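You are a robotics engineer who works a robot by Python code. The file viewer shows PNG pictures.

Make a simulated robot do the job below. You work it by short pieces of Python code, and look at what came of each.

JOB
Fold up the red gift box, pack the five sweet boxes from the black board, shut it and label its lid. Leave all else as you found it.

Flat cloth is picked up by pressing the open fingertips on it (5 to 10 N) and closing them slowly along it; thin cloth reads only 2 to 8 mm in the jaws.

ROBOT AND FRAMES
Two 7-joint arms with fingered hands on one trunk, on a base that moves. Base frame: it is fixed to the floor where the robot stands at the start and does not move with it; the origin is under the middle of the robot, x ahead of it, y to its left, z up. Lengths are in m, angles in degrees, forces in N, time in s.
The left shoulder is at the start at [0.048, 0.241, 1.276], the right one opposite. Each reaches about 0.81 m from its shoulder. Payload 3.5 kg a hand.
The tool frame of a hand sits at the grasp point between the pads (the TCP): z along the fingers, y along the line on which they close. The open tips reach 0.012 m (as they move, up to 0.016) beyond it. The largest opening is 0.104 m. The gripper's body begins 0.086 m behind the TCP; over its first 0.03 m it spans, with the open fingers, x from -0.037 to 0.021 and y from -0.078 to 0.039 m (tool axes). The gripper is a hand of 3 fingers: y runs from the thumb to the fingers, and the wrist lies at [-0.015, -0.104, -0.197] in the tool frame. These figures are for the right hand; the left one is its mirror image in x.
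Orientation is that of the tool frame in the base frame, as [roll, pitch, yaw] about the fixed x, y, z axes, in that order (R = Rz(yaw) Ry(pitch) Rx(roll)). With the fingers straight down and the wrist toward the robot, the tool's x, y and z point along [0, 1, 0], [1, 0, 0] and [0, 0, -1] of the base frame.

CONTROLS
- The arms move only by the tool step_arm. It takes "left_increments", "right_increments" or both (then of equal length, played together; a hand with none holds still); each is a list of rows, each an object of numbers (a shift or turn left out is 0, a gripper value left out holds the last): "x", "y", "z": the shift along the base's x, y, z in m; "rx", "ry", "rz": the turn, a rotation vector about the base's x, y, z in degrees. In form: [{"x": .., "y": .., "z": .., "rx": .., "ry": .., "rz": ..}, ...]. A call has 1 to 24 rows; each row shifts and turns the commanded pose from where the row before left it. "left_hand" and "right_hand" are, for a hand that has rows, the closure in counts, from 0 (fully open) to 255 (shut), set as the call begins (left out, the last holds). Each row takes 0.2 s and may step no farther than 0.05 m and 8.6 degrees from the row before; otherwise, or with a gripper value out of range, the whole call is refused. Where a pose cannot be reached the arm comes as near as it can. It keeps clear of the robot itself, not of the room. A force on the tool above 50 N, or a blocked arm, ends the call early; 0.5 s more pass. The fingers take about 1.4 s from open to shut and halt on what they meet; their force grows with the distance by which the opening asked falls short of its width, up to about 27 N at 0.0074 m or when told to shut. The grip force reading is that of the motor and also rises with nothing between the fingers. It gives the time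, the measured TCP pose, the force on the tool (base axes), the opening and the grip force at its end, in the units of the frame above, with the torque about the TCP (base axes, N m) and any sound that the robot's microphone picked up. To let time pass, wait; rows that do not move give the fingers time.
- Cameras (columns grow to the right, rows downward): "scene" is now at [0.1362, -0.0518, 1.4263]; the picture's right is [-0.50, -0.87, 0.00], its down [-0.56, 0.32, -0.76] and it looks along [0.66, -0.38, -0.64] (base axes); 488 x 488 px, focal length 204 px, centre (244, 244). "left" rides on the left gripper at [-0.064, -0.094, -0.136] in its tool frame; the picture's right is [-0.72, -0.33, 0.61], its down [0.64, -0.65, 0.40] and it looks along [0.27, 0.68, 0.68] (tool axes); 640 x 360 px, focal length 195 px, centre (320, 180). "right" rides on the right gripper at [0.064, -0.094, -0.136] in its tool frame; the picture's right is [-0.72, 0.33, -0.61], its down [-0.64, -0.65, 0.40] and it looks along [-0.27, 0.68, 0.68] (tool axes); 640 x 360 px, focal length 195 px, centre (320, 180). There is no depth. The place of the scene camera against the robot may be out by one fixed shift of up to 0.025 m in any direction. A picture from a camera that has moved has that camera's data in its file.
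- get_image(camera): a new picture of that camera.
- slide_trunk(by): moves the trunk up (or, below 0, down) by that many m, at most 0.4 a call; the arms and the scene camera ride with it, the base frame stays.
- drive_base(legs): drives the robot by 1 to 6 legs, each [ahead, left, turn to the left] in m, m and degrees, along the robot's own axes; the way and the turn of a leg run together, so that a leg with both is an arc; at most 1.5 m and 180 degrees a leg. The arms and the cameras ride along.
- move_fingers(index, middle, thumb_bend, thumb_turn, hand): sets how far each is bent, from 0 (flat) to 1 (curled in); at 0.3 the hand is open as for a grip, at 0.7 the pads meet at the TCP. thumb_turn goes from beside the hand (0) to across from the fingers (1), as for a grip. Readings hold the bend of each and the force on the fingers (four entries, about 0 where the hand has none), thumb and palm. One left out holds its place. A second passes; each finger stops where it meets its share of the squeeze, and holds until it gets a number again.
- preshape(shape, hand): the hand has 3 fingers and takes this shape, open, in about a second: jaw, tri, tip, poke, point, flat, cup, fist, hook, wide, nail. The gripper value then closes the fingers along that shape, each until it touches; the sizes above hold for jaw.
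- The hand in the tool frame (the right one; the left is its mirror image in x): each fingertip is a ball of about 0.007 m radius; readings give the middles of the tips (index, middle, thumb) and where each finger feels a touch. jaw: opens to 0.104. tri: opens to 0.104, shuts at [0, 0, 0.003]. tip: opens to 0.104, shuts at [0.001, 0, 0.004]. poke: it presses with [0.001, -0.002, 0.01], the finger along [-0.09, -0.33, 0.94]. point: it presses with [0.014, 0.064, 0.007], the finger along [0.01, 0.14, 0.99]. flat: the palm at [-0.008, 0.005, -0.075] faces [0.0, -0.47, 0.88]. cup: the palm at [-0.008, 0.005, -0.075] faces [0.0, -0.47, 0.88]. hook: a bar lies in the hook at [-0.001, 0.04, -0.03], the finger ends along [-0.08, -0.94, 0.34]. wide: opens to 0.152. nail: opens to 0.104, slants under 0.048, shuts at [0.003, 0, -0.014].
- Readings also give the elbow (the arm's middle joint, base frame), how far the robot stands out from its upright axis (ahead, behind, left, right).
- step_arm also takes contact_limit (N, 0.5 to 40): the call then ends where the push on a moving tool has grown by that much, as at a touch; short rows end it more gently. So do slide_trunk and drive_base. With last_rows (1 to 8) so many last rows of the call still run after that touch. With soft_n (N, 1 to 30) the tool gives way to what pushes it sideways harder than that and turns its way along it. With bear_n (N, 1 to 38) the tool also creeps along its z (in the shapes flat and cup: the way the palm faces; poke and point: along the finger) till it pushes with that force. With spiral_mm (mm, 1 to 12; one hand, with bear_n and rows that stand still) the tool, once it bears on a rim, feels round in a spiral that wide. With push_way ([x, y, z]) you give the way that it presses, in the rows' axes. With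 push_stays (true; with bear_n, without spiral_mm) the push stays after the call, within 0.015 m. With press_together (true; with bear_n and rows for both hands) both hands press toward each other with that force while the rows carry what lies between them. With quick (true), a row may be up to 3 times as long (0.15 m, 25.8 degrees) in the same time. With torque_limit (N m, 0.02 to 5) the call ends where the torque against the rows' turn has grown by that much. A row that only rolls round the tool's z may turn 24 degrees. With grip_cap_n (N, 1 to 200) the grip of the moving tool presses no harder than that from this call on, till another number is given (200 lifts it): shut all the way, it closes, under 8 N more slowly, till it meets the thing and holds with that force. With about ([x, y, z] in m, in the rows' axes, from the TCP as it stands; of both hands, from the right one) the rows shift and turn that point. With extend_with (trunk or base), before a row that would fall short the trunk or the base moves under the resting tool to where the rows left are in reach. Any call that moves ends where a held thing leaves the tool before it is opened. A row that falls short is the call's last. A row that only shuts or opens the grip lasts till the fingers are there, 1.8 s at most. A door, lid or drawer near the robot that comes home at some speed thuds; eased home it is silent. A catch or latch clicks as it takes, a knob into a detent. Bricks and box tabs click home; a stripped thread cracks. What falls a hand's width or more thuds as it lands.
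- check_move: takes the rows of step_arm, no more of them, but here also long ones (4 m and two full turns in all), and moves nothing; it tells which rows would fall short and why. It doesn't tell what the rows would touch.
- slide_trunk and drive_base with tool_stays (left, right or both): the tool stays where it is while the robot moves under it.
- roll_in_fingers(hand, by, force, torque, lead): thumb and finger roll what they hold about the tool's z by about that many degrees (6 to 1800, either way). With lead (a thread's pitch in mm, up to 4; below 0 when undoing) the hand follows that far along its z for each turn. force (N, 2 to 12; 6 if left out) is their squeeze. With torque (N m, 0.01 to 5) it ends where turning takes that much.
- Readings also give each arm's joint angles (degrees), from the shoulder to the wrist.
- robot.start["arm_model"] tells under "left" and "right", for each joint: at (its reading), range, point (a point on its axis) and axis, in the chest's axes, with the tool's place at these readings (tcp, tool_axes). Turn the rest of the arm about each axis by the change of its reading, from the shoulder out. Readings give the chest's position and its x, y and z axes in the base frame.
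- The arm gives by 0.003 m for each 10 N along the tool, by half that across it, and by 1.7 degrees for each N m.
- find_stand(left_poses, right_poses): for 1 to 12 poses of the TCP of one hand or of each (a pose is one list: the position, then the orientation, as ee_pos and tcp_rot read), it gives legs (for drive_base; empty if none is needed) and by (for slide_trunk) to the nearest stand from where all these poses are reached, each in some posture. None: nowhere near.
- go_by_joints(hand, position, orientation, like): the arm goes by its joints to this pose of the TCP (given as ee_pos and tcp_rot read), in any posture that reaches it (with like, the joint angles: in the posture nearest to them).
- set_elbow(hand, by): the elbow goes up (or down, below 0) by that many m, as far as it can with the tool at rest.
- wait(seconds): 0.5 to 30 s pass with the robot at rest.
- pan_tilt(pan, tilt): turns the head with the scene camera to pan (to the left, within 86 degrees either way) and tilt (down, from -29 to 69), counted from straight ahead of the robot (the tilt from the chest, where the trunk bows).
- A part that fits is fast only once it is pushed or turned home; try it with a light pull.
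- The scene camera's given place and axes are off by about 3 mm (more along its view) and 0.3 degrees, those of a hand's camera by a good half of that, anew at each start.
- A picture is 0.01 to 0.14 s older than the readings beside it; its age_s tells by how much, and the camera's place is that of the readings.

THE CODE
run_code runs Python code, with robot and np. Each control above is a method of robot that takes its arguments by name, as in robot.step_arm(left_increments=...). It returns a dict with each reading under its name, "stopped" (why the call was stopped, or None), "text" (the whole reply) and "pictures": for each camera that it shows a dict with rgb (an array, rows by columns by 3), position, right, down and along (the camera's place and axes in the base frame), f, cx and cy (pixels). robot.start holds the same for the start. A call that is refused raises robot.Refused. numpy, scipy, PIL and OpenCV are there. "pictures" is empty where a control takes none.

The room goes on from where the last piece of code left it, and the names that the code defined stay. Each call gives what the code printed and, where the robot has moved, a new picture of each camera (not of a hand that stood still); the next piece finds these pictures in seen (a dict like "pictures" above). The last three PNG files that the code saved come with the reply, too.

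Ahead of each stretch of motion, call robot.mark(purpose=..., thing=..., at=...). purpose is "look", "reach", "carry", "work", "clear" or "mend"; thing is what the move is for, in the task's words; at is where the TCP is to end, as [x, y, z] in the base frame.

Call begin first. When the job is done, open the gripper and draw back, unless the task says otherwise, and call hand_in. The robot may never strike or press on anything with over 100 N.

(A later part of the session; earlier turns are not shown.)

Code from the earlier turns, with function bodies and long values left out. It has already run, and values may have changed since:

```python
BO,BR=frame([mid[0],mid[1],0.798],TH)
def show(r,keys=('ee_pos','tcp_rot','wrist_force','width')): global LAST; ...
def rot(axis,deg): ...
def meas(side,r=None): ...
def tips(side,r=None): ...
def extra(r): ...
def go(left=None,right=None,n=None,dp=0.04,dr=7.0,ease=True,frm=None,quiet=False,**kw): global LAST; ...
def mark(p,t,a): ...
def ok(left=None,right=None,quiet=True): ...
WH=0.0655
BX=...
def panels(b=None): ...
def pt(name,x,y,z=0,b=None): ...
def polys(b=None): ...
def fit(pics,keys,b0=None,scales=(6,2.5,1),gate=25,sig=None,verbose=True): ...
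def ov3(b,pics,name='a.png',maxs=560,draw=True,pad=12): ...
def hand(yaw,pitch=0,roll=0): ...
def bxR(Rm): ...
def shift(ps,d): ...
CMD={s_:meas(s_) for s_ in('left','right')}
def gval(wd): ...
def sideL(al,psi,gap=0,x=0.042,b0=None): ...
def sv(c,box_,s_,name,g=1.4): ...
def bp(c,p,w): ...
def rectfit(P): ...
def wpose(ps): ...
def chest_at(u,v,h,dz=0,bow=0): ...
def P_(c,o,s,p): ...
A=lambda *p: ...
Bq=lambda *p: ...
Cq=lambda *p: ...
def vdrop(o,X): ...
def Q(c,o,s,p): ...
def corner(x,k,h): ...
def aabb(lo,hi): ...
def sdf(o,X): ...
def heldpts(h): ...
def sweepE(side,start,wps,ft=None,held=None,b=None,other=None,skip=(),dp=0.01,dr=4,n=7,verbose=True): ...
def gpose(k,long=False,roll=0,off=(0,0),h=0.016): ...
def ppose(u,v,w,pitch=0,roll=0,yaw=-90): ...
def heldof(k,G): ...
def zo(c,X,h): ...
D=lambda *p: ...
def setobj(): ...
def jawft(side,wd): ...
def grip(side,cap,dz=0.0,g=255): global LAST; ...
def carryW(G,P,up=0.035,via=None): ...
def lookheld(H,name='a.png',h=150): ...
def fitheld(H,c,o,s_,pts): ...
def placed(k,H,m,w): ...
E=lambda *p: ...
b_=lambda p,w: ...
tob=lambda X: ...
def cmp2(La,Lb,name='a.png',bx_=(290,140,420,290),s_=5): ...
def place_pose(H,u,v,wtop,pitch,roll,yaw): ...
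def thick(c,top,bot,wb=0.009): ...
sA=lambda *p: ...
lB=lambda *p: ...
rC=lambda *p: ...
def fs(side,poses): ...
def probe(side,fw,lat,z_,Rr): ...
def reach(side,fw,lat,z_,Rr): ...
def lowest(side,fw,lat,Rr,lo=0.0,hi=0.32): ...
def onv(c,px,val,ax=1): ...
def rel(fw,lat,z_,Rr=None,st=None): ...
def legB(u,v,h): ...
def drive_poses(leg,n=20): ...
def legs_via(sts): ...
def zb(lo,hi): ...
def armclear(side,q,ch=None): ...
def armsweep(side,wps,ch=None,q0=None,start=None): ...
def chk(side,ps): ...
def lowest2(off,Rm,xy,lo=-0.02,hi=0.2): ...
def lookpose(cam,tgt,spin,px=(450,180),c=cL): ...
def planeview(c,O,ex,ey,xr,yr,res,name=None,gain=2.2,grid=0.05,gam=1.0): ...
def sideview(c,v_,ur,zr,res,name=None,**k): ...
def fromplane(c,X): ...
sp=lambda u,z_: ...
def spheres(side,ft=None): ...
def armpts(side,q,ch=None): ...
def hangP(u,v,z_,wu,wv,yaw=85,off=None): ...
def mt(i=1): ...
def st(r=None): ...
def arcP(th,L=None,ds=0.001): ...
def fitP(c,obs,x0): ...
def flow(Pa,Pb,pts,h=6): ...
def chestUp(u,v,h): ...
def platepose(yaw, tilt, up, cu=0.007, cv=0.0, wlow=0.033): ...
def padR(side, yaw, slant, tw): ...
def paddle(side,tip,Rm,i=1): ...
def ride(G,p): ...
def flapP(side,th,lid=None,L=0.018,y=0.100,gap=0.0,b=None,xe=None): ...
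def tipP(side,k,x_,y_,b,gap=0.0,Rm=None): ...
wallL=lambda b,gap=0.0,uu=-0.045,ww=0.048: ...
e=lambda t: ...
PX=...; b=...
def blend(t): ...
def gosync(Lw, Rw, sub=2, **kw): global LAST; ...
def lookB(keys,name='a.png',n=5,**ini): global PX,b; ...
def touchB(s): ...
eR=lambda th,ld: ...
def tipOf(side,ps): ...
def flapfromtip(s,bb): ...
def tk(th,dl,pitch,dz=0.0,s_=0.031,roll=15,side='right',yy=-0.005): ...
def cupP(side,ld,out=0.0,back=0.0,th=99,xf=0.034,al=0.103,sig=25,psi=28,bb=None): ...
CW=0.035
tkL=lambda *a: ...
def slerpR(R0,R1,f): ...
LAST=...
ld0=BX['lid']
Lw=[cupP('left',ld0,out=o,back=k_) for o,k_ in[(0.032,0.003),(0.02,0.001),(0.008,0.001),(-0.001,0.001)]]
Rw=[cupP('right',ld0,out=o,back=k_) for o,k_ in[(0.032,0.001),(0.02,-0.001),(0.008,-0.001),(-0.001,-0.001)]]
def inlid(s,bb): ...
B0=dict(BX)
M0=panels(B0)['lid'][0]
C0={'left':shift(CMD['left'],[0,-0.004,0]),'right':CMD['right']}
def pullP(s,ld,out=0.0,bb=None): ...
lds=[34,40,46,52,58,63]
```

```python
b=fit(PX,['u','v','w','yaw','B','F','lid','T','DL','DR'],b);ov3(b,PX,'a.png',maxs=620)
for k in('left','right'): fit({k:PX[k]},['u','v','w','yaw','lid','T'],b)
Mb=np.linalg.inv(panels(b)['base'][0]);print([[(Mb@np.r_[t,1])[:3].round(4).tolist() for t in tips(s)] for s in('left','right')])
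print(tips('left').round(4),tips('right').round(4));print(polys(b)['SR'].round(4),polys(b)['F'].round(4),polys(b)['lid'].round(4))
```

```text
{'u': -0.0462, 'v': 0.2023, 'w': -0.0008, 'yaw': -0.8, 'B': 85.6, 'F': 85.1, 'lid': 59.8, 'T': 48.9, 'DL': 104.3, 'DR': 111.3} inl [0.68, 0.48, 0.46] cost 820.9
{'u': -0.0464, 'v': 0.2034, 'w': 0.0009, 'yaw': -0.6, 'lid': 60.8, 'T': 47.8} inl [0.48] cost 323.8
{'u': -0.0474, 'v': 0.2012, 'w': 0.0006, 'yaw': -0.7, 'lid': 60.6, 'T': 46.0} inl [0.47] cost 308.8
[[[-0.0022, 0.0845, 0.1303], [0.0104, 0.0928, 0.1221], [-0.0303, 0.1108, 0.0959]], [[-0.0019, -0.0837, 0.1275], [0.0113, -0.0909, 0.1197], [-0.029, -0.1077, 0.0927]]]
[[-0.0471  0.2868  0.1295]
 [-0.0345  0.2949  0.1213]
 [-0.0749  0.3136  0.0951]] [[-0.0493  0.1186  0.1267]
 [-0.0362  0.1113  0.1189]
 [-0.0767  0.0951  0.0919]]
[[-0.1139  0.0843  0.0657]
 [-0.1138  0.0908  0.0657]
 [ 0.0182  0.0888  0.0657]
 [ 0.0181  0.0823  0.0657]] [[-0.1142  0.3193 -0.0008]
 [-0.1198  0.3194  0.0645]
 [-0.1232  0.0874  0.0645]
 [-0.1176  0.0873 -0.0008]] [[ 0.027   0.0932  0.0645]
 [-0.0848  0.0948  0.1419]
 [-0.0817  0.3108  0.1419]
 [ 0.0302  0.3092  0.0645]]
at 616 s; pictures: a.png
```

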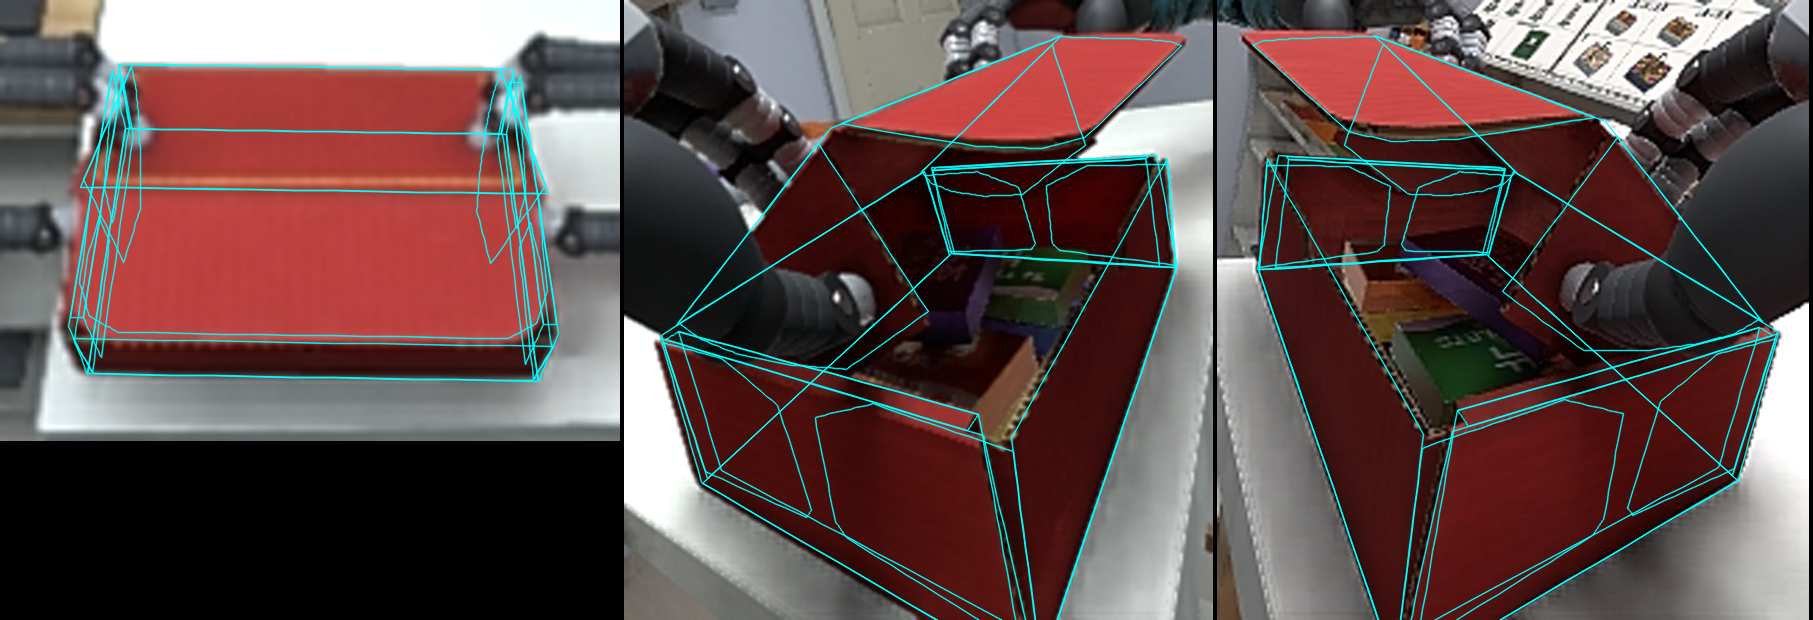

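```python
BX.update(u=-0.0467,v=0.2025,w=0.0006,yaw=-0.7,B=85.6,F=85.0,lid=60.5,T=48,DL=91,DR=91)
OW=0.075
def thumbP(th,ld,s_,gap=0.0,pitch=5,roll=-30,vv=-0.022,ow=None,bb=None):
    bb=dict(BX if bb is None else bb,T=th,lid=ld);Rm=bxR(hand(0,pitch,roll))
    return (pt('T',s_,vv,-(0.0093+gap),bb)-Rm@np.array(jawft('left',OW if ow is None else ow)[2]),Rm)
G=CMD['right'];yh=G[1][:,1];dl=0.013;slide=-panels(BX)['lid'][0][:3,0]*0.014
RH=(G[0]-yh*dl/2+slide+[0,-0.002,0],G[1]);ftR=jawft('right',0.0345+dl)
print((RH[0]+np.array(ftR)@RH[1].T).round(4),(meas('right')[0]-G[0]).round(4));sweepE('right',RH,[],ft=ftR,n=5)
G=CMD['left'];nl=-panels(BX)['lid'][0][:3,2]
L0=(G[0]-G[1][:,2]*0.022+nl*0.004,G[1]);L2=thumbP(48,60.5,0.047,0.014);L1=(np.array([-0.07,0.315,0.185]),slerpR(G[1],L2[1],0.45));L15=(L2[0]+[0,0.03,0.022],slerpR(G[1],L2[1],0.85))
for w_ in(CW,OW): sweepE('left',L0,[L1,L15,L2],ft=jawft('left',w_),n=4,other=(RH,ftR))
q=LAST['left_joint angles']
seq=[(48,60.5,0.047),(65,60.5,0.045),(85,60.5,0.0425),(101,60.5,0.0405),(101,67,0.0405),(101,73.5,0.0405)]
for th,ld,s_ in seq:
    ps=thumbP(th,ld,s_,pitch=5+ld-60.5);bb=dict(BX,T=th,lid=ld);print(th,ld,pt('T',0.059,0,0,bb).round(4),end=' ');sweepE('left',ps,[],ft=jawft('left',OW),b=bb,n=4,other=(RH,ftR))
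W_=[L0,L1,L15,L2]+[thumbP(th,ld,s_,pitch=5+ld-60.5) for th,ld,s_ in seq];armsweep('left',W_);print(ok(W_,None,quiet=False))
```

```text
[[-0.0381  0.1156  0.1178]
 [-0.0251  0.1083  0.1098]
 [-0.0734  0.0862  0.075 ]] [0.0004 0.0011 0.0013]
[(-4, 'lid', 'indextip', '1/1'), (-3, 'SR', 'thumbtip', '1/1'), (-2, 'DR', 'thumbtip', '1/1'), (-2, 'OR', 'thumbtip', '1/1'), (-1, 'IR', 'thumbtip', '1/1')]
[(4, 'DL', 'thumbtip', '4/22'), (4, 'lid', 'thumbtip', '4/22'), (9, 'T', 'thumbtip', '22/22'), (32, 'SL', 'thumbtip', '1/22')]
[(12, 'T', 'thumbtip', '22/22'), (15, 'DL', 'thumbtip', '2/22'), (17, 'lid', 'thumbtip', '5/22'), (22, 'SL', 'thumbtip', '1/22')]
48 60.5 [-0.1421  0.2037  0.1274] [(-2, 'T', 'thumbtip', '1/1'), (12, 'lid', 'middletip', '1/1'), (53, 'other', 'indextip/index2', '1/1'), (64, 'F', 'thumbtip', '1/1')]
65 60.5 [-0.1354  0.2036  0.1113] [(-2, 'T', 'thumbtip', '1/1'), (4, 'lid', 'middletip', '1/1'), (48, 'other', 'indextip/indextip', '1/1'), (51, 'F', 'thumbtip', '1/1')]
85 60.5 [-0.1219  0.2034  0.0958] [(-2, 'T', 'thumbtip', '1/1'), (-1, 'lid', 'middletip', '1/1'), (39, 'F', 'thumbtip', '1/1'), (46, 'other', 'indextip/indextip', '1/1')]
101 60.5 [-0.1078  0.2032  0.0874] [(-2, 'T', 'thumbtip', '1/1'), (-1, 'lid', 'middletip', '1/1'), (34, 'F', 'thumbtip', '1/1'), (47, 'other', 'indextip/indextip', '1/1')]
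101 67 [-0.1094  0.2033  0.0719] [(-2, 'T', 'thumbtip', '1/1'), (-1, 'lid', 'middletip', '1/1'), (18, 'F', 'thumbtip', '1/1'), (46, 'other', 'indextip/indextip', '1/1')]
101 73.5 [-0.1092  0.2033  0.0563] [(-2, 'T', 'thumbtip', '1/1'), (-1, 'lid', 'middletip', '1/1'), (3, 'F', 'thumbtip', '1/1'), (46, 'other', 'indextip/indextip', '1/1')]
left arm [(71, 'T', 25), (108, 'lid', 25), (116, 'DL', 25)] q end [  2.  13. -46. 115. -19. -46.  61.] emax 0.0
['every row is in reach', 'left fingertips at the last pose, as now bent (base frame): [[0.496, -0.192, 0.897], [0.496, -0.177, 0.89], [0.447, -0.191, 0.879]]']
True
at 616 s; pictures: scene
```

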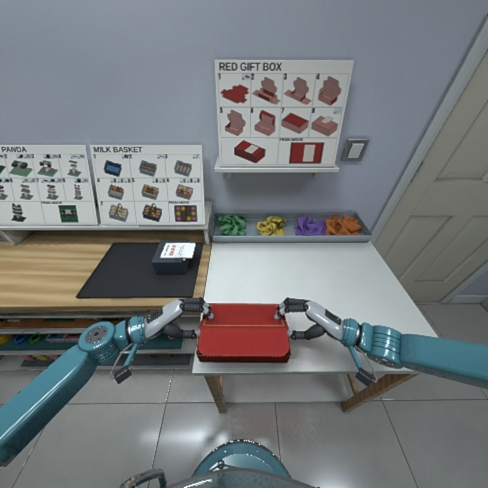

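```python
mark('work','red gift box',RH[0])
gosync([L0],[RH],4,right_hand=gval(0.0345+dl-0.0005))
print(tips('right').round(4))
if not LAST['stopped']:
    r=robot.step_arm(right_increments=[{'z':-0.002}]*4,contact_limit=7);LAST=r;extra(r);show(r)
    print(tips('right').round(4),touchB('right'),(meas('right')[0]-RH[0]).round(4))
    lookB(['u','v','yaw','lid','T'])
```

```text
>> left joints allow a turn about the tool's z of: [140.0, -20.0]
  >> right joints allow a turn about the tool's z of: [30.0, -70.0]
  >> stops so far: 1, the hardest at 79 N
  >> stopped in row 3 (left hand): the held thing left the tool; the commanded pose is now the measured one
t 616.5 stopped: stopped in row 3 (left hand): the held thing left the tool; the commanded pose is now the measured one
L B [-0.0585  0.3091  0.1176] z [ 0.06 -0.8  -0.6 ] y [ 0.62 -0.44  0.65] F [-0.4  1.6  0.6] w 0.036 ff [0.0, 0.1, 0.1, 0.0, 1.2, 0.1] q [  6.  34. -25.  95. 123. -41. -67.]
R B [-0.0582  0.1017  0.1082] z [ 0.08  0.8  -0.59] y [0.64 0.42 0.65] F [ 0.4 -1.3  0.5] w 0.0438 ff [0.3, 0.0, 0.0, 0.0, 1.0, 0.0] q [  50.   55.  -96.   93. -143.  -35. -137.]
[[-0.0434  0.1203  0.1285]
 [-0.0301  0.1127  0.1201]
 [-0.0774  0.0918  0.0871]]
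at 617 s; pictures: scene, right, left
```

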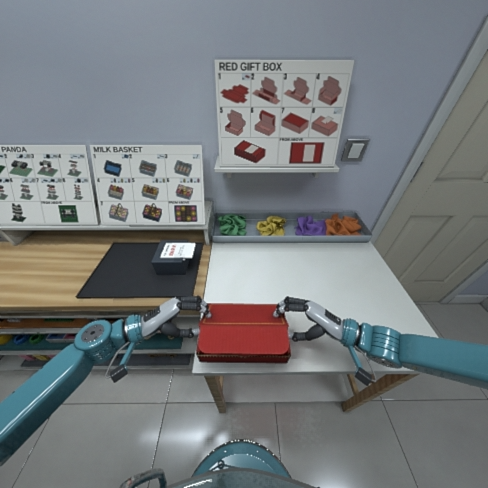

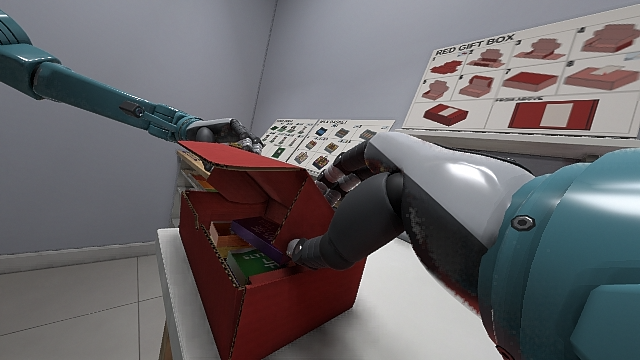

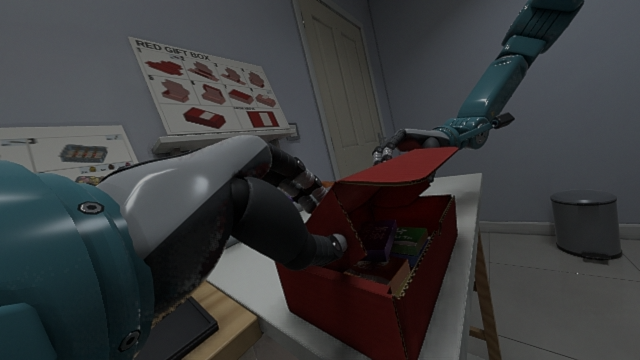

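```python
gosync([L0],[RH],3,right_hand=gval(0.0345+dl-0.0005))
print(tips('right').round(4))
if not LAST['stopped']:
    r=robot.step_arm(right_increments=[{'z':-0.002}]*4,contact_limit=7);LAST=r;extra(r);show(r)
    print(tips('right').round(4),touchB('right'),(meas('right')[0]-RH[0]).round(4))
    lookB(['u','v','yaw','lid','T'])
```

```text
>> left joints allow a turn about the tool's z of: [140.0, -20.0]
  >> right joints allow a turn about the tool's z of: [30.0, -70.0]
  >> stops so far: 1, the hardest at 79 N
t 618.0 stopped: None
L B [-0.0573  0.3217  0.1266] z [ 0.06 -0.8  -0.6 ] y [ 0.63 -0.44  0.65] F [0.4 0.2 0.4] w 0.0341 ff [0.1, 0.0, 0.1, 0.0, 0.0, 0.0] q [  6.  36. -24.  96. 123. -42. -66.]
R B [-0.0531  0.0984  0.1001] z [ 0.08  0.8  -0.59] y [0.63 0.41 0.65] F [0.9 1.2 3.7] w 0.0446 ff [2.3, 1.2, 0.0, 0.1, 1.0, 0.1] q [  50.   53.  -97.   90. -144.  -38. -136.]
[[-0.0383  0.1169  0.1206]
 [-0.0264  0.1088  0.1119]
 [-0.0703  0.0887  0.0818]]
  >> right joints allow a turn about the tool's z of: [30.0, -70.0]
  >> stops so far: 1, the hardest at 79 N
  >> stopped in row 4 (right hand): the force on the tool changed by as much as was asked; the commanded pose now lies on the row's line, as far along as the tool got
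t 619.3 stopped: stopped in row 4 (right hand): the force on the tool changed by as much as was asked; the commanded pose now lies on the row's line, as far along as the tool got
L B [-0.0576  0.3214  0.1266] z [ 0.06 -0.8  -0.6 ] y [ 0.63 -0.44  0.65] F [ 0.3 -0.   0.4] w 0.0341 ff [0.0, 0.0, 0.0, 0.1, 0.0, 0.1] q [  6.  36. -24.  96. 123. -42. -66.]
R B [-0.052   0.0972  0.099 ] z [ 0.09  0.8  -0.59] y [0.63 0.41 0.66] F [1.  0.2 2.5] w 0.0449 ff [0.6, 0.3, 0.0, 0.0, 2.5, 0.0] q [  50.   53.  -97.   90. -144.  -38. -136.]
[[-0.0373  0.1156  0.1196]
 [-0.0236  0.1082  0.1111]
 [-0.0701  0.0874  0.0798]] [array([-0.0415,  0.1156,  0.1144]), array([-0.0279,  0.108 ,  0.1043]), array([-0.0692,  0.0938,  0.0725])] [0.0015 0.0001 0.0016]
{'u': -0.0472, 'v': 0.2029, 'yaw': -0.7, 'lid': 60.0, 'T': 45.8} inl [0.7, 0.49, 0.4] cost 834.2
at 619 s; pictures: scene, right, left, a.png
```

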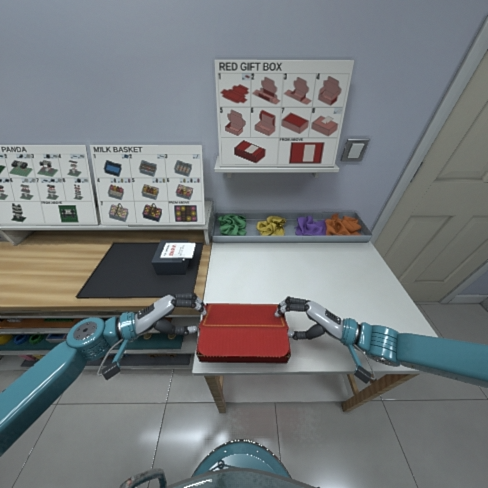

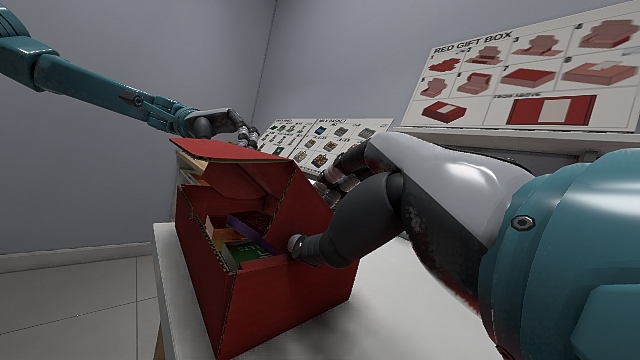

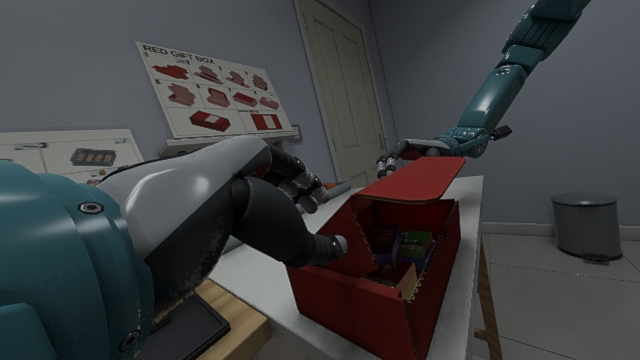

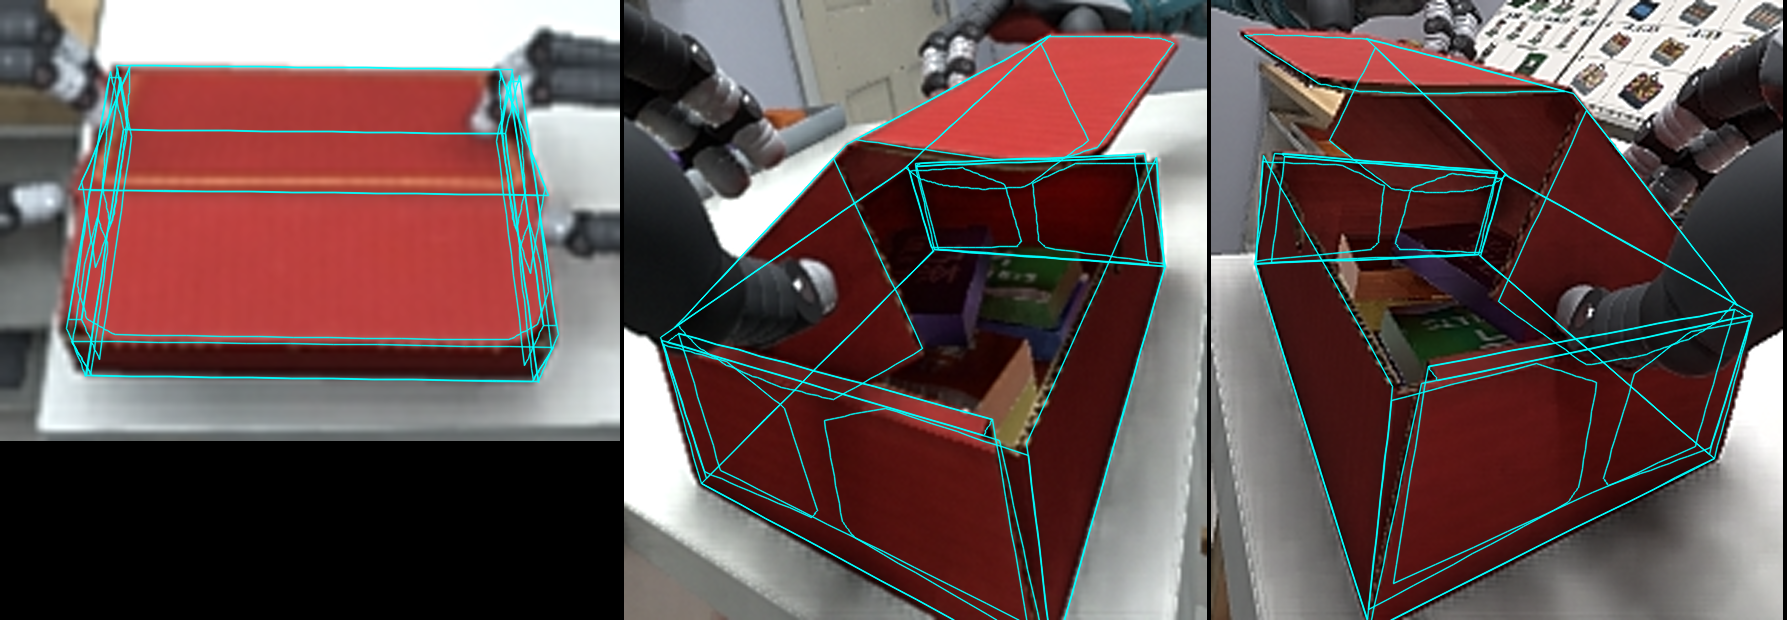

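```python
dv=BR@np.array([0,-0.001,0])
r=robot.step_arm(right_increments=[{'x':float(dv[0]),'y':float(dv[1])}]*2+[{}]*4,bear_n=11,push_way=[0,0,-1],push_stays=True);LAST=r;extra(r);show(r)
CMD['right']=meas('right');print(tips('right').round(4),touchB('right'))
lookB(['u','v','yaw','lid','T'])
```

```text
>> right joints allow a turn about the tool's z of: [30.0, -70.0]
  >> stops so far: 1, the hardest at 79 N
t 620.9 stopped: None
L B [-0.0578  0.3215  0.1265] z [ 0.06 -0.8  -0.6 ] y [ 0.62 -0.44  0.65] F [-0.1 -0.6  0.3] w 0.0341 ff [0.0, 0.0, 0.0, 0.1, 0.1, 0.0] q [  6.  36. -24.  96. 123. -42. -66.]
R B [-0.0526  0.0953  0.0968] z [ 0.09  0.81 -0.58] y [0.63 0.41 0.66] F [ 0.2 -0.6 10. ] w 0.0454 ff [1.9, 1.8, 0.0, 0.0, 7.4, 0.0] q [  49.   53.  -97.   88. -144.  -39. -136.]
[[-0.0368  0.1152  0.1191]
 [-0.0236  0.1068  0.1093]
 [-0.0704  0.0874  0.08  ]] [array([-0.0404,  0.1144,  0.1136]), array([-0.0271,  0.1062,  0.1055]), array([-0.0682,  0.0911,  0.0726])]
{'u': -0.0473, 'v': 0.2031, 'yaw': -0.9, 'lid': 60.5, 'T': 47.9} inl [0.72, 0.51, 0.45] cost 799.1
at 621 s; pictures: scene, a.png
```

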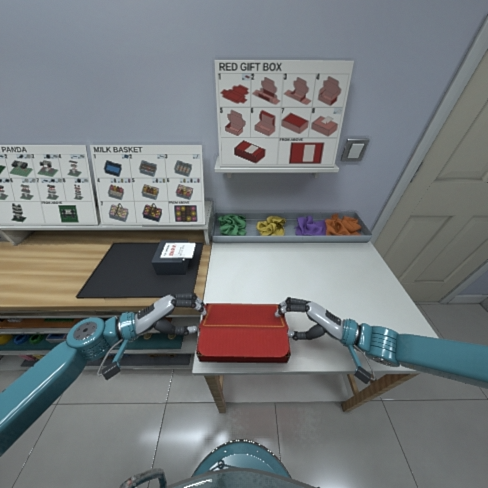

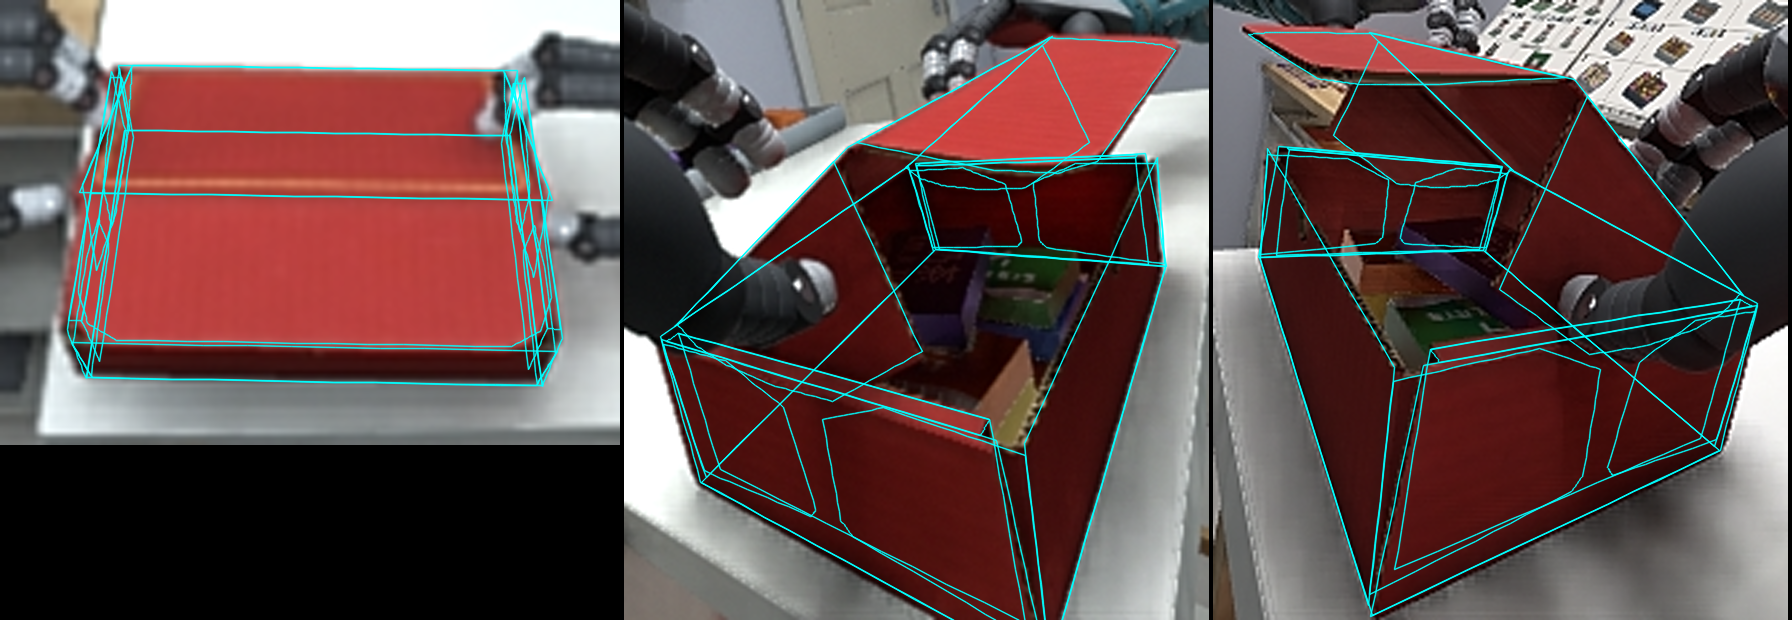

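```python
BX.update(u=-0.0470,v=0.2028,w=0.0028,yaw=-0.8,lid=61.3,T=47.5)
G=CMD['left'];L2=thumbP(47.5,61.3,0.047,0.010);L1=(np.array([-0.068,0.332,0.18]),slerpR(G[1],L2[1],0.4));L15=(L2[0]+[0,0.035,0.025],slerpR(G[1],L2[1],0.85))
c=min(sweepE('left',G,[L1,L15,L2],ft=jawft('left',w_),n=4,other=(meas('right'),None)) for w_ in(CW,OW));g_=ok([L1,L15,L2],None)
if c>=3 and g_:
    mark('reach','tuck flap of the red gift box',L2[0])
    go([L1,L15,L2],None,left_hand=gval(OW),dp=0.03,dr=8)
    print(LAST['left_fingertips'],jawft('left',OW))
    lookB(['u','v','yaw','lid','T'])
    M=np.linalg.inv(panels(b)['T'][0]);print((M@np.r_[tips('left')[2],1])[:3].round(4))
```

```text
[(5, 'T', 'thumbtip', '23/23'), (6, 'lid', 'middletip', '23/23'), (7, 'DL', 'thumbtip', '1/23'), (30, 'OL', 'thumbtip', '1/23')]
[(8, 'T', 'thumbtip', '23/23'), (16, 'DL', 'thumbtip', '1/23'), (18, 'lid', 'middletip', '23/23'), (20, 'OL', 'thumbtip', '1/23')]
  >> left joints allow a turn about the tool's z of: [70.0, -20.0]
  >> stops so far: 1, the hardest at 79 N
left err mm [-0.6  0.3  0.4] deg 0.5
t 623.4 stopped: None
L B [-0.0923  0.1832  0.1563] z [ 0.07 -0.49 -0.87] y [ 1.   -0.02  0.09] F [-0.9 -0.6 -0.3] w 0.073 ff [0.0, 0.0, 0.0, 0.1, 0.0, 0.0] q [  9.  10. -44. 127.  -3. -75.  56.]
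R B [-0.054   0.0955  0.0956] z [ 0.09  0.8  -0.59] y [0.63 0.41 0.66] F [-0.4 -1.5 10.1] w 0.0447 ff [1.7, 1.7, 0.0, 0.0, 7.8, 0.0] q [  49.   53.  -97.   88. -144.  -39. -136.]
[[-0.0055, 0.0444, 0.0042], [0.0112, 0.0444, 0.004], [0.0002, -0.0457, 0.0027]] [[-0.006, 0.0445, 0.004], [0.011, 0.0445, 0.004], [-0.0, -0.0455, 0.003]]
{'u': -0.0485, 'v': 0.2031, 'yaw': -0.9, 'lid': 62.3, 'T': 45.4} inl [0.62, 0.67, 0.38] cost 904.2
[ 0.0449 -0.0217 -0.0202]
at 623 s; pictures: scene, left, a.png
```

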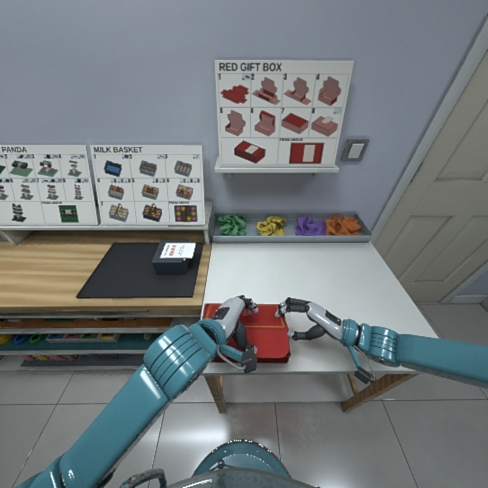

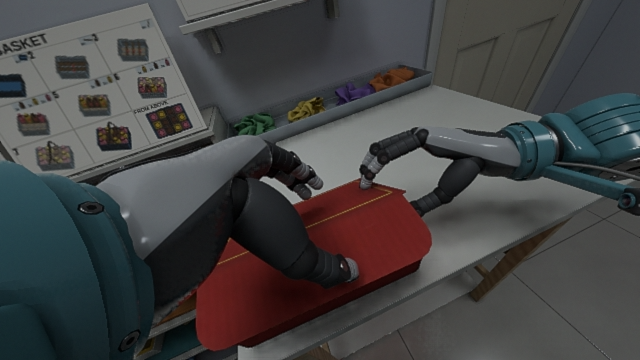

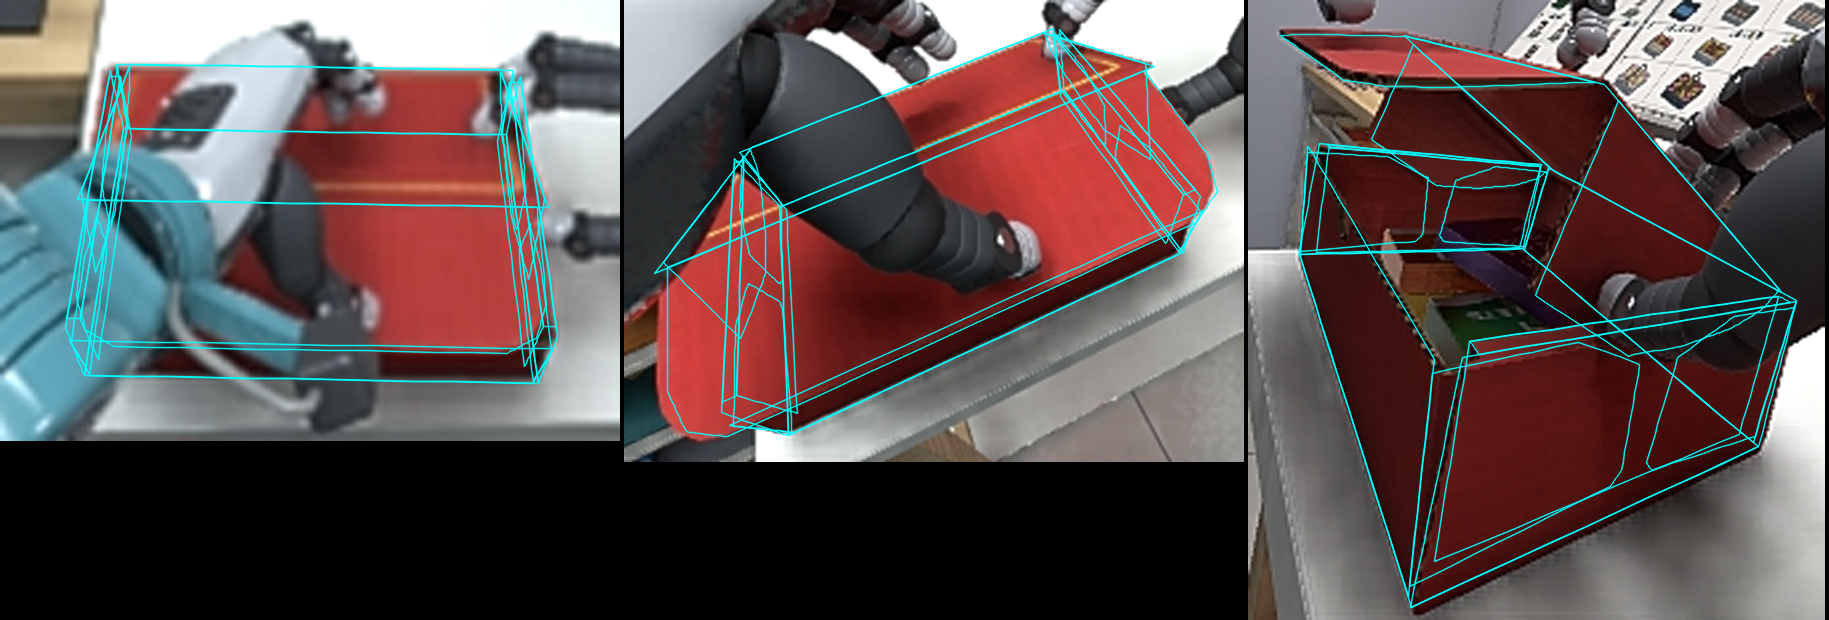

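```python
BX.update(u=-0.0478,v=0.203,yaw=-0.85,lid=61.8,T=46)
seq=[(46,0.0465),(56,0.0455),(67,0.0445),(78,0.043),(88,0.042),(97,0.041),(104,0.040)]
W_=[thumbP(th,61.8,s_,pitch=6) for th,s_ in seq]
mark('work','tuck flap of the red gift box',W_[-1][0])
gosync(W_,None,2)
lookB(['u','v','yaw','lid','T'],T=100)
M=np.linalg.inv(panels(b)['T'][0]);print((M@np.r_[tips('left')[2],1])[:3].round(4),pt('T',0.059,0,0,b).round(4),pt('F',WH,0,0,b).round(4))
sv(PX['right'],(150,110,330,330),4,'b.png',2.2)
```

```text
>> left joints allow a turn about the tool's z of: [340.0, -30.0]
  >> stops so far: 1, the hardest at 79 N
t 626.7 stopped: None
L B [-0.0652  0.1825  0.1125] z [ 0.08 -0.49 -0.87] y [ 0.99 -0.02  0.1 ] F [-5.4  1.4  1.8] w 0.0753 ff [0.1, 0.0, 0.0, 0.0, 4.8, 0.0] q [ 12.  13. -46. 117.  -2. -64.  60.]
R B [-0.0548  0.0954  0.0943] z [ 0.09  0.81 -0.58] y [0.63 0.41 0.66] F [ 2.1 -1.5  9.6] w 0.0435 ff [1.3, 1.5, 0.1, 0.0, 9.4, 0.0] q [  49.   52.  -97.   88. -144.  -39. -136.]
{'u': -0.0457, 'v': 0.2018, 'yaw': -2.0, 'lid': 64.7, 'T': 90.7} inl [0.65, 0.49, 0.46] cost 846.0
[ 0.037  -0.0213 -0.0043] [-0.1176  0.2043  0.0838] [-0.1211  0.2044  0.0681]
at 627 s; pictures: scene, left, a.png, b.png
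```

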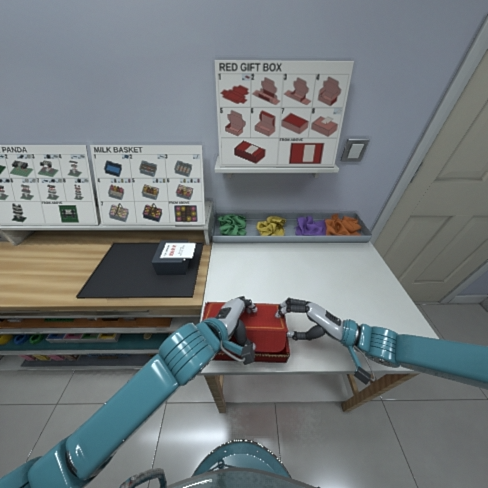

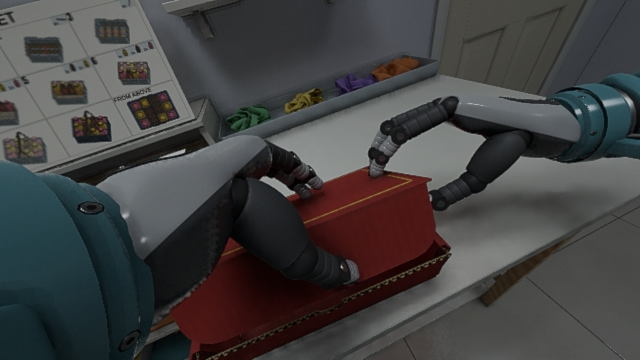

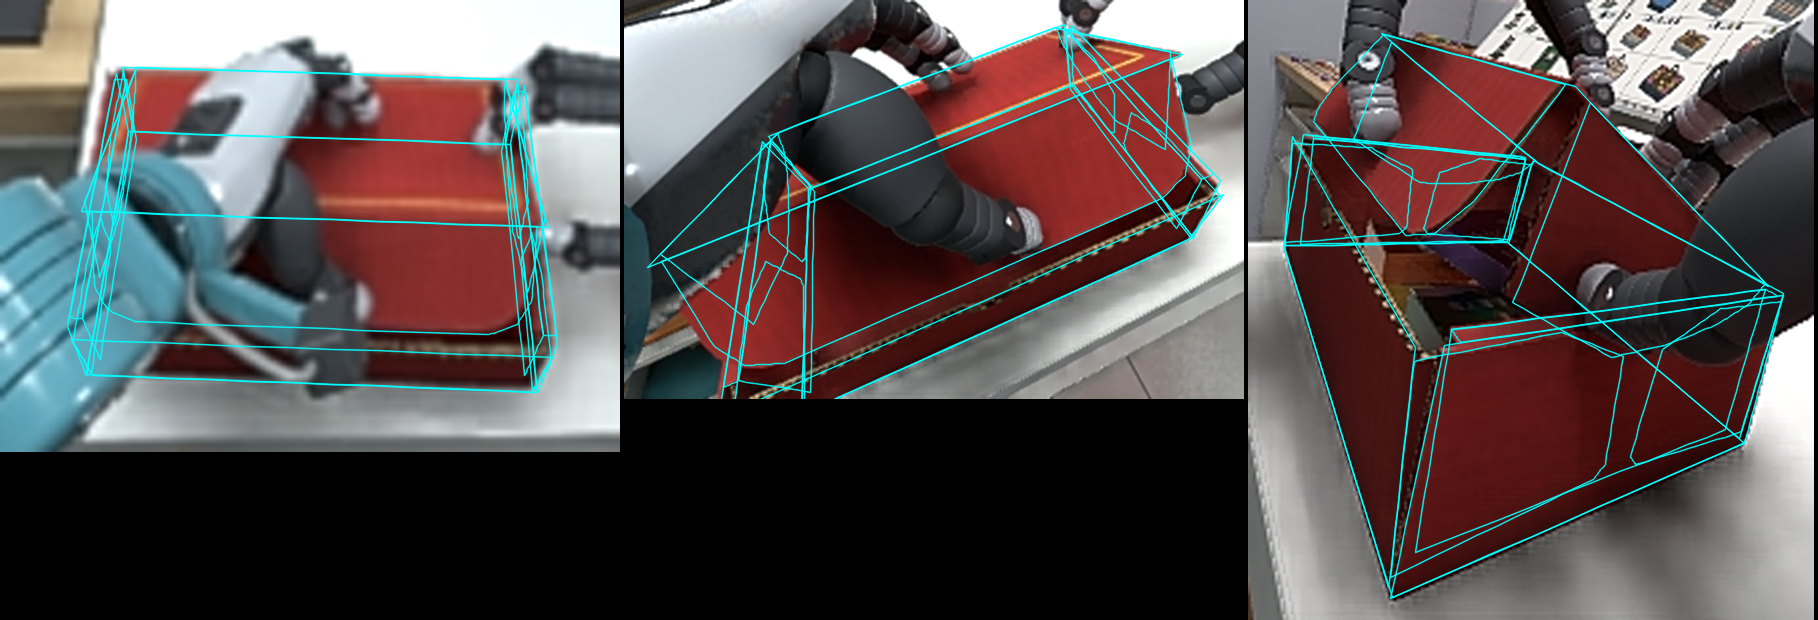

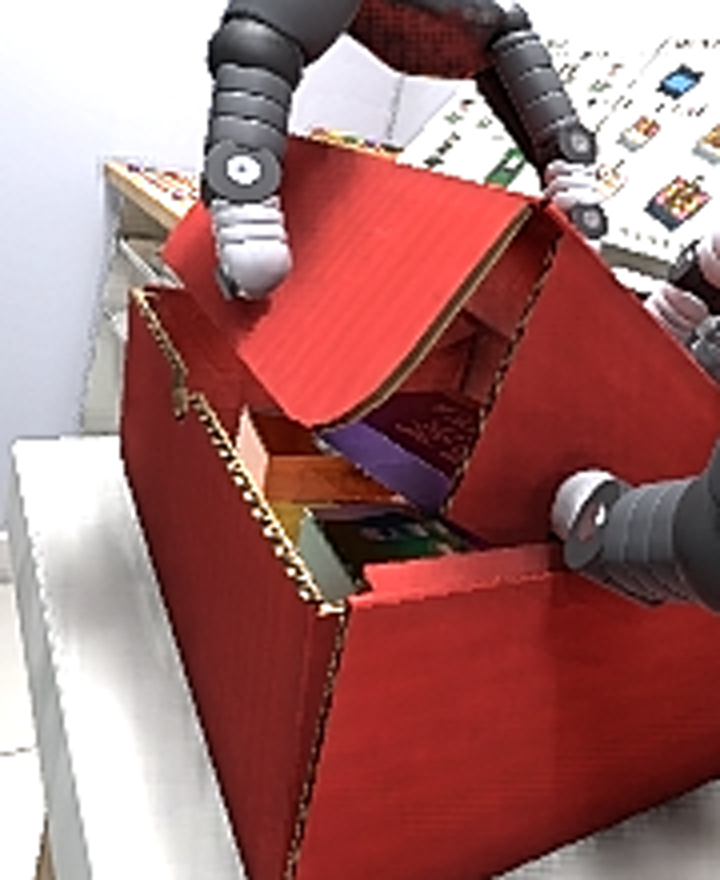

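```python
BX.update({k:b[k] for k in['u','v','yaw','lid']});BX['T']=94
def rotabout(ps,P_,ax,deg):
    Rr=rot(ax,deg);return (P_+Rr@(ps[0]-P_),Rr@ps[1])
HNG=pt('lid',0,0,0);AX=-panels(BX)['lid'][0][:3,1]
G=CMD['left'];th_=G[0]+G[1]@LAST['left_fingertips'][2]
G1=rotabout(shift(G,[0.0056,0,-0.0022]),th_,AX,-0.5)
W_=[G1]+[rotabout(G1,HNG,AX,d) for d in(3,6,9)]
print([(w[0]+w[1]@LAST['left_fingertips'][2]).round(4) for w in W_])
gosync(W_,None,2,contact_limit=9)
lookB(['u','v','yaw','lid','T'],T=100,lid=73)
print(pt('T',0.059,0,0,b).round(4),pt('F',WH,0,0,b).round(4),tips('left').round(4))
sv(PX['right'],(150,110,330,330),4,'b.png',2.0)
```

```text
[array([-0.1052,  0.1828,  0.1039]), array([-0.1069,  0.1828,  0.0969]), array([-0.1082,  0.1829,  0.0898]), array([-0.1092,  0.1829,  0.0826])]
  >> left joints allow a turn about the tool's z of: [340.0, -20.0]
  >> stops so far: 1, the hardest at 79 N
t 628.9 stopped: None
L B [-0.0664  0.1835  0.0978] z [ 0.2  -0.5  -0.84] y [ 0.97 -0.02  0.25] F [-3.5  0.6  3.7] w 0.0741 ff [0.1, 1.5, 0.1, 0.0, 3.2, 0.1] q [  7.  14. -47. 115. -12. -52.  61.]
R B [-0.0549  0.0954  0.0939] z [ 0.08  0.81 -0.58] y [0.63 0.41 0.66] F [ 0.4 -0.6 11.9] w 0.0429 ff [0.0, 0.0, 0.1, 0.0, 14.6, 0.1] q [  49.   52.  -97.   87. -144.  -40. -135.]
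{'u': -0.0454, 'v': 0.2042, 'yaw': -2.1, 'lid': 69.7, 'T': 101.6} inl [0.66, 0.46, 0.43] cost 892.8
[-0.1075  0.2065  0.0675] [-0.1208  0.207   0.0681] [[-0.0233  0.1758  0.1078]
 [-0.0209  0.1903  0.0999]
 [-0.109   0.1826  0.0851]]
at 629 s; pictures: scene, left, a.png, b.png
```

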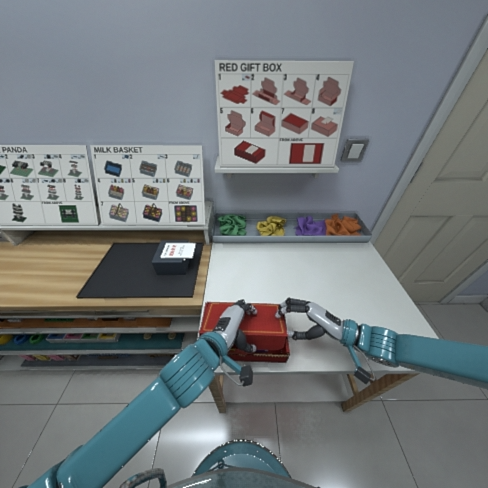

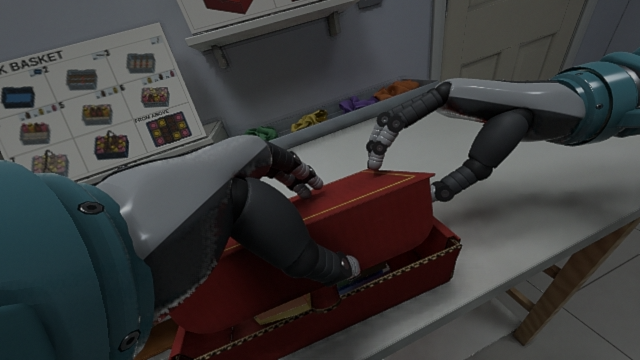

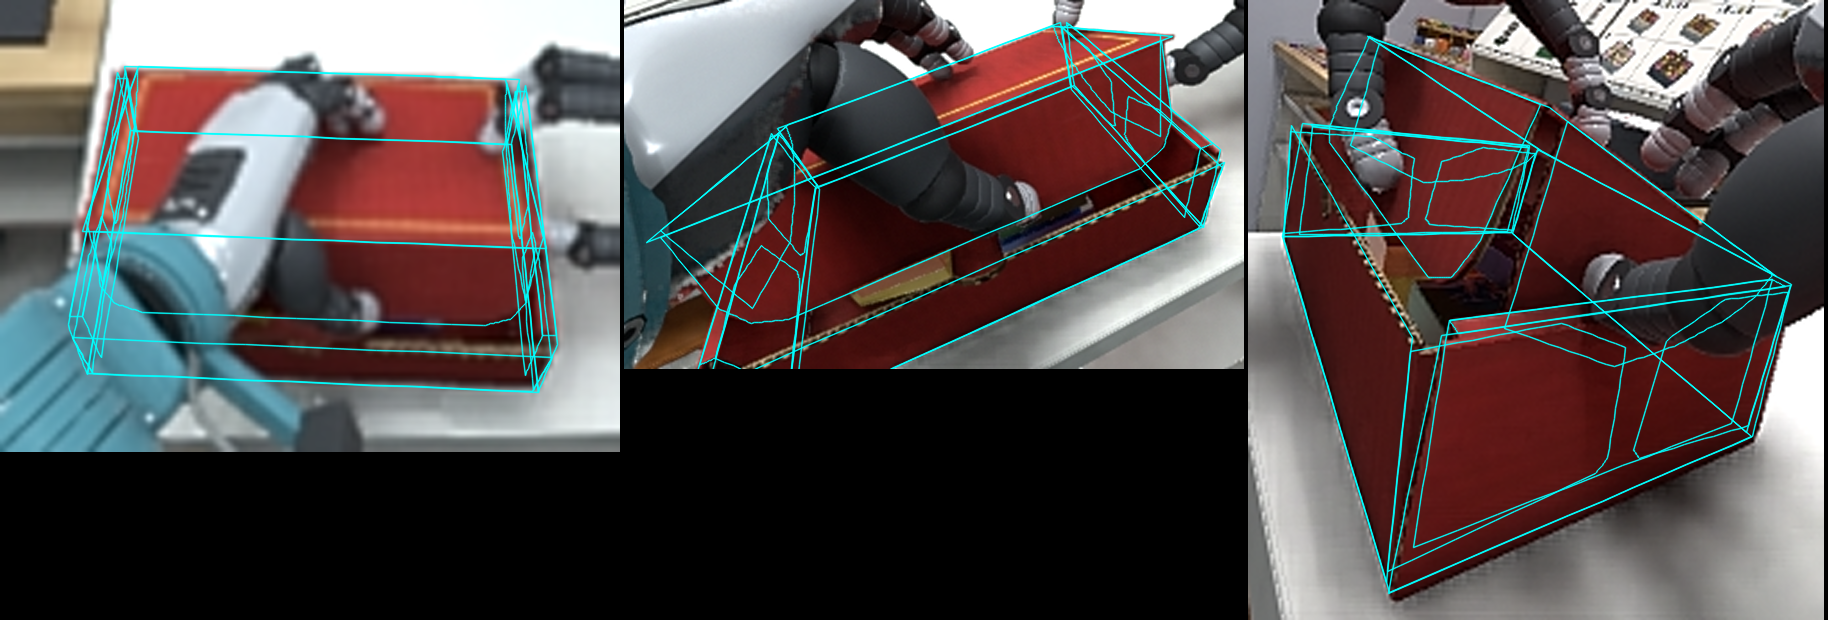

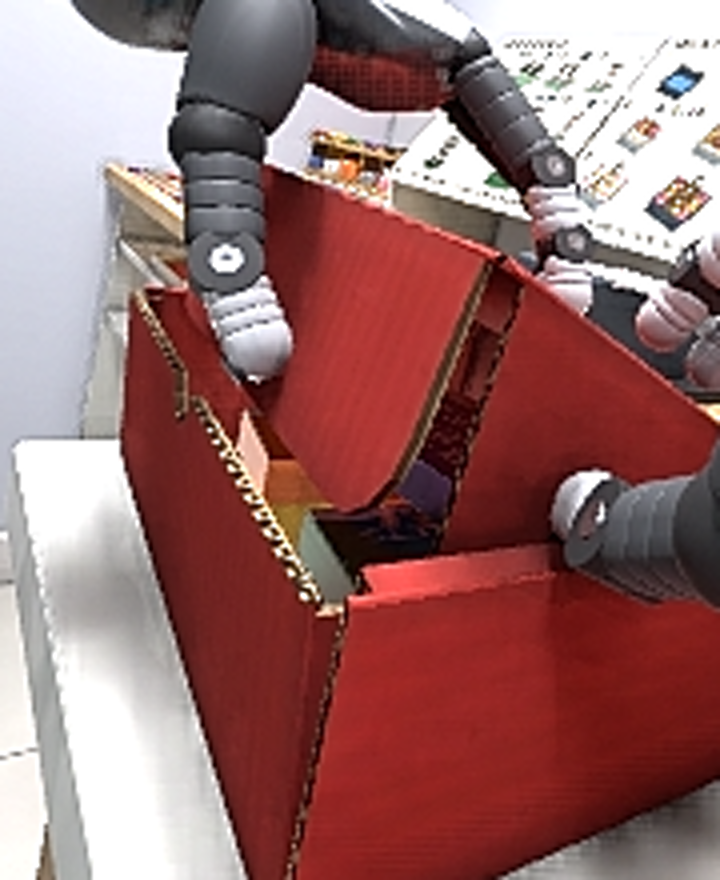

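```python
BX.update({k:b[k] for k in['u','v','yaw','lid','T']})
G=CMD['left'];ftl=np.array(LAST['left_fingertips']);th_=G[0]+G[1]@ftl[2]
W_=[rotabout(shift(G,[-du,0,-dw]),th_+[-du,0,-dw],AX,-dp_) for du,dw,dp_ in[(0.001,0.0005,1.6),(0.0028,0.0005,3.4),(0.0052,0.0,5.4)]]
print([(w[0]+ftl@w[1].T).round(4)[1:].tolist() for w in W_])
mark('work','lid of the red gift box',W_[-1][0])
gosync(W_,None,2,contact_limit=10)
lookB(['u','v','yaw','lid','T'],T=98,lid=77)
print(pt('T',0.059,0,0,b).round(4),pt('F',WH,0,0,b).round(4),tips('left').round(4))
sv(PX['right'],(150,110,330,330),4,'b.png',2.0)
```

```text
[[[-0.0197, 0.1899, 0.0963], [-0.1081, 0.1817, 0.0836]], [[-0.0211, 0.1899, 0.0936], [-0.1099, 0.1817, 0.0836]], [[-0.0232, 0.1899, 0.091], [-0.1123, 0.1817, 0.0841]]]
  >> left joints allow a turn about the tool's z of: [340.0, -30.0]
  >> stops so far: 1, the hardest at 79 N
t 630.8 stopped: None
L B [-0.0681  0.1831  0.0979] z [ 0.15 -0.51 -0.85] y [ 0.98 -0.01  0.18] F [-2.9  0.   7.7] w 0.0747 ff [0.1, 7.7, 0.0, 0.0, 3.0, 0.0] q [  8.  14. -46. 115.  -8. -56.  61.]
R B [-0.0527  0.0982  0.1031] z [ 0.09  0.81 -0.58] y [0.63 0.41 0.66] F [1.3 1.5 9.5] w 0.0572 ff [0.0, 0.1, 0.0, 0.1, 8.6, 0.0] q [  50.   53.  -97.   89. -144.  -38. -136.]
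{'u': -0.0454, 'v': 0.204, 'yaw': -2.0, 'lid': 72.0, 'T': 92.2} inl [0.72, 0.49, 0.45] cost 813.3
[-0.1167  0.2065  0.0644] [-0.1208  0.2066  0.0681] [[-0.028   0.1747  0.1046]
 [-0.0187  0.1886  0.1001]
 [-0.1142  0.1822  0.0868]]
at 632 s; pictures: scene, right, left, a.png, b.png
```

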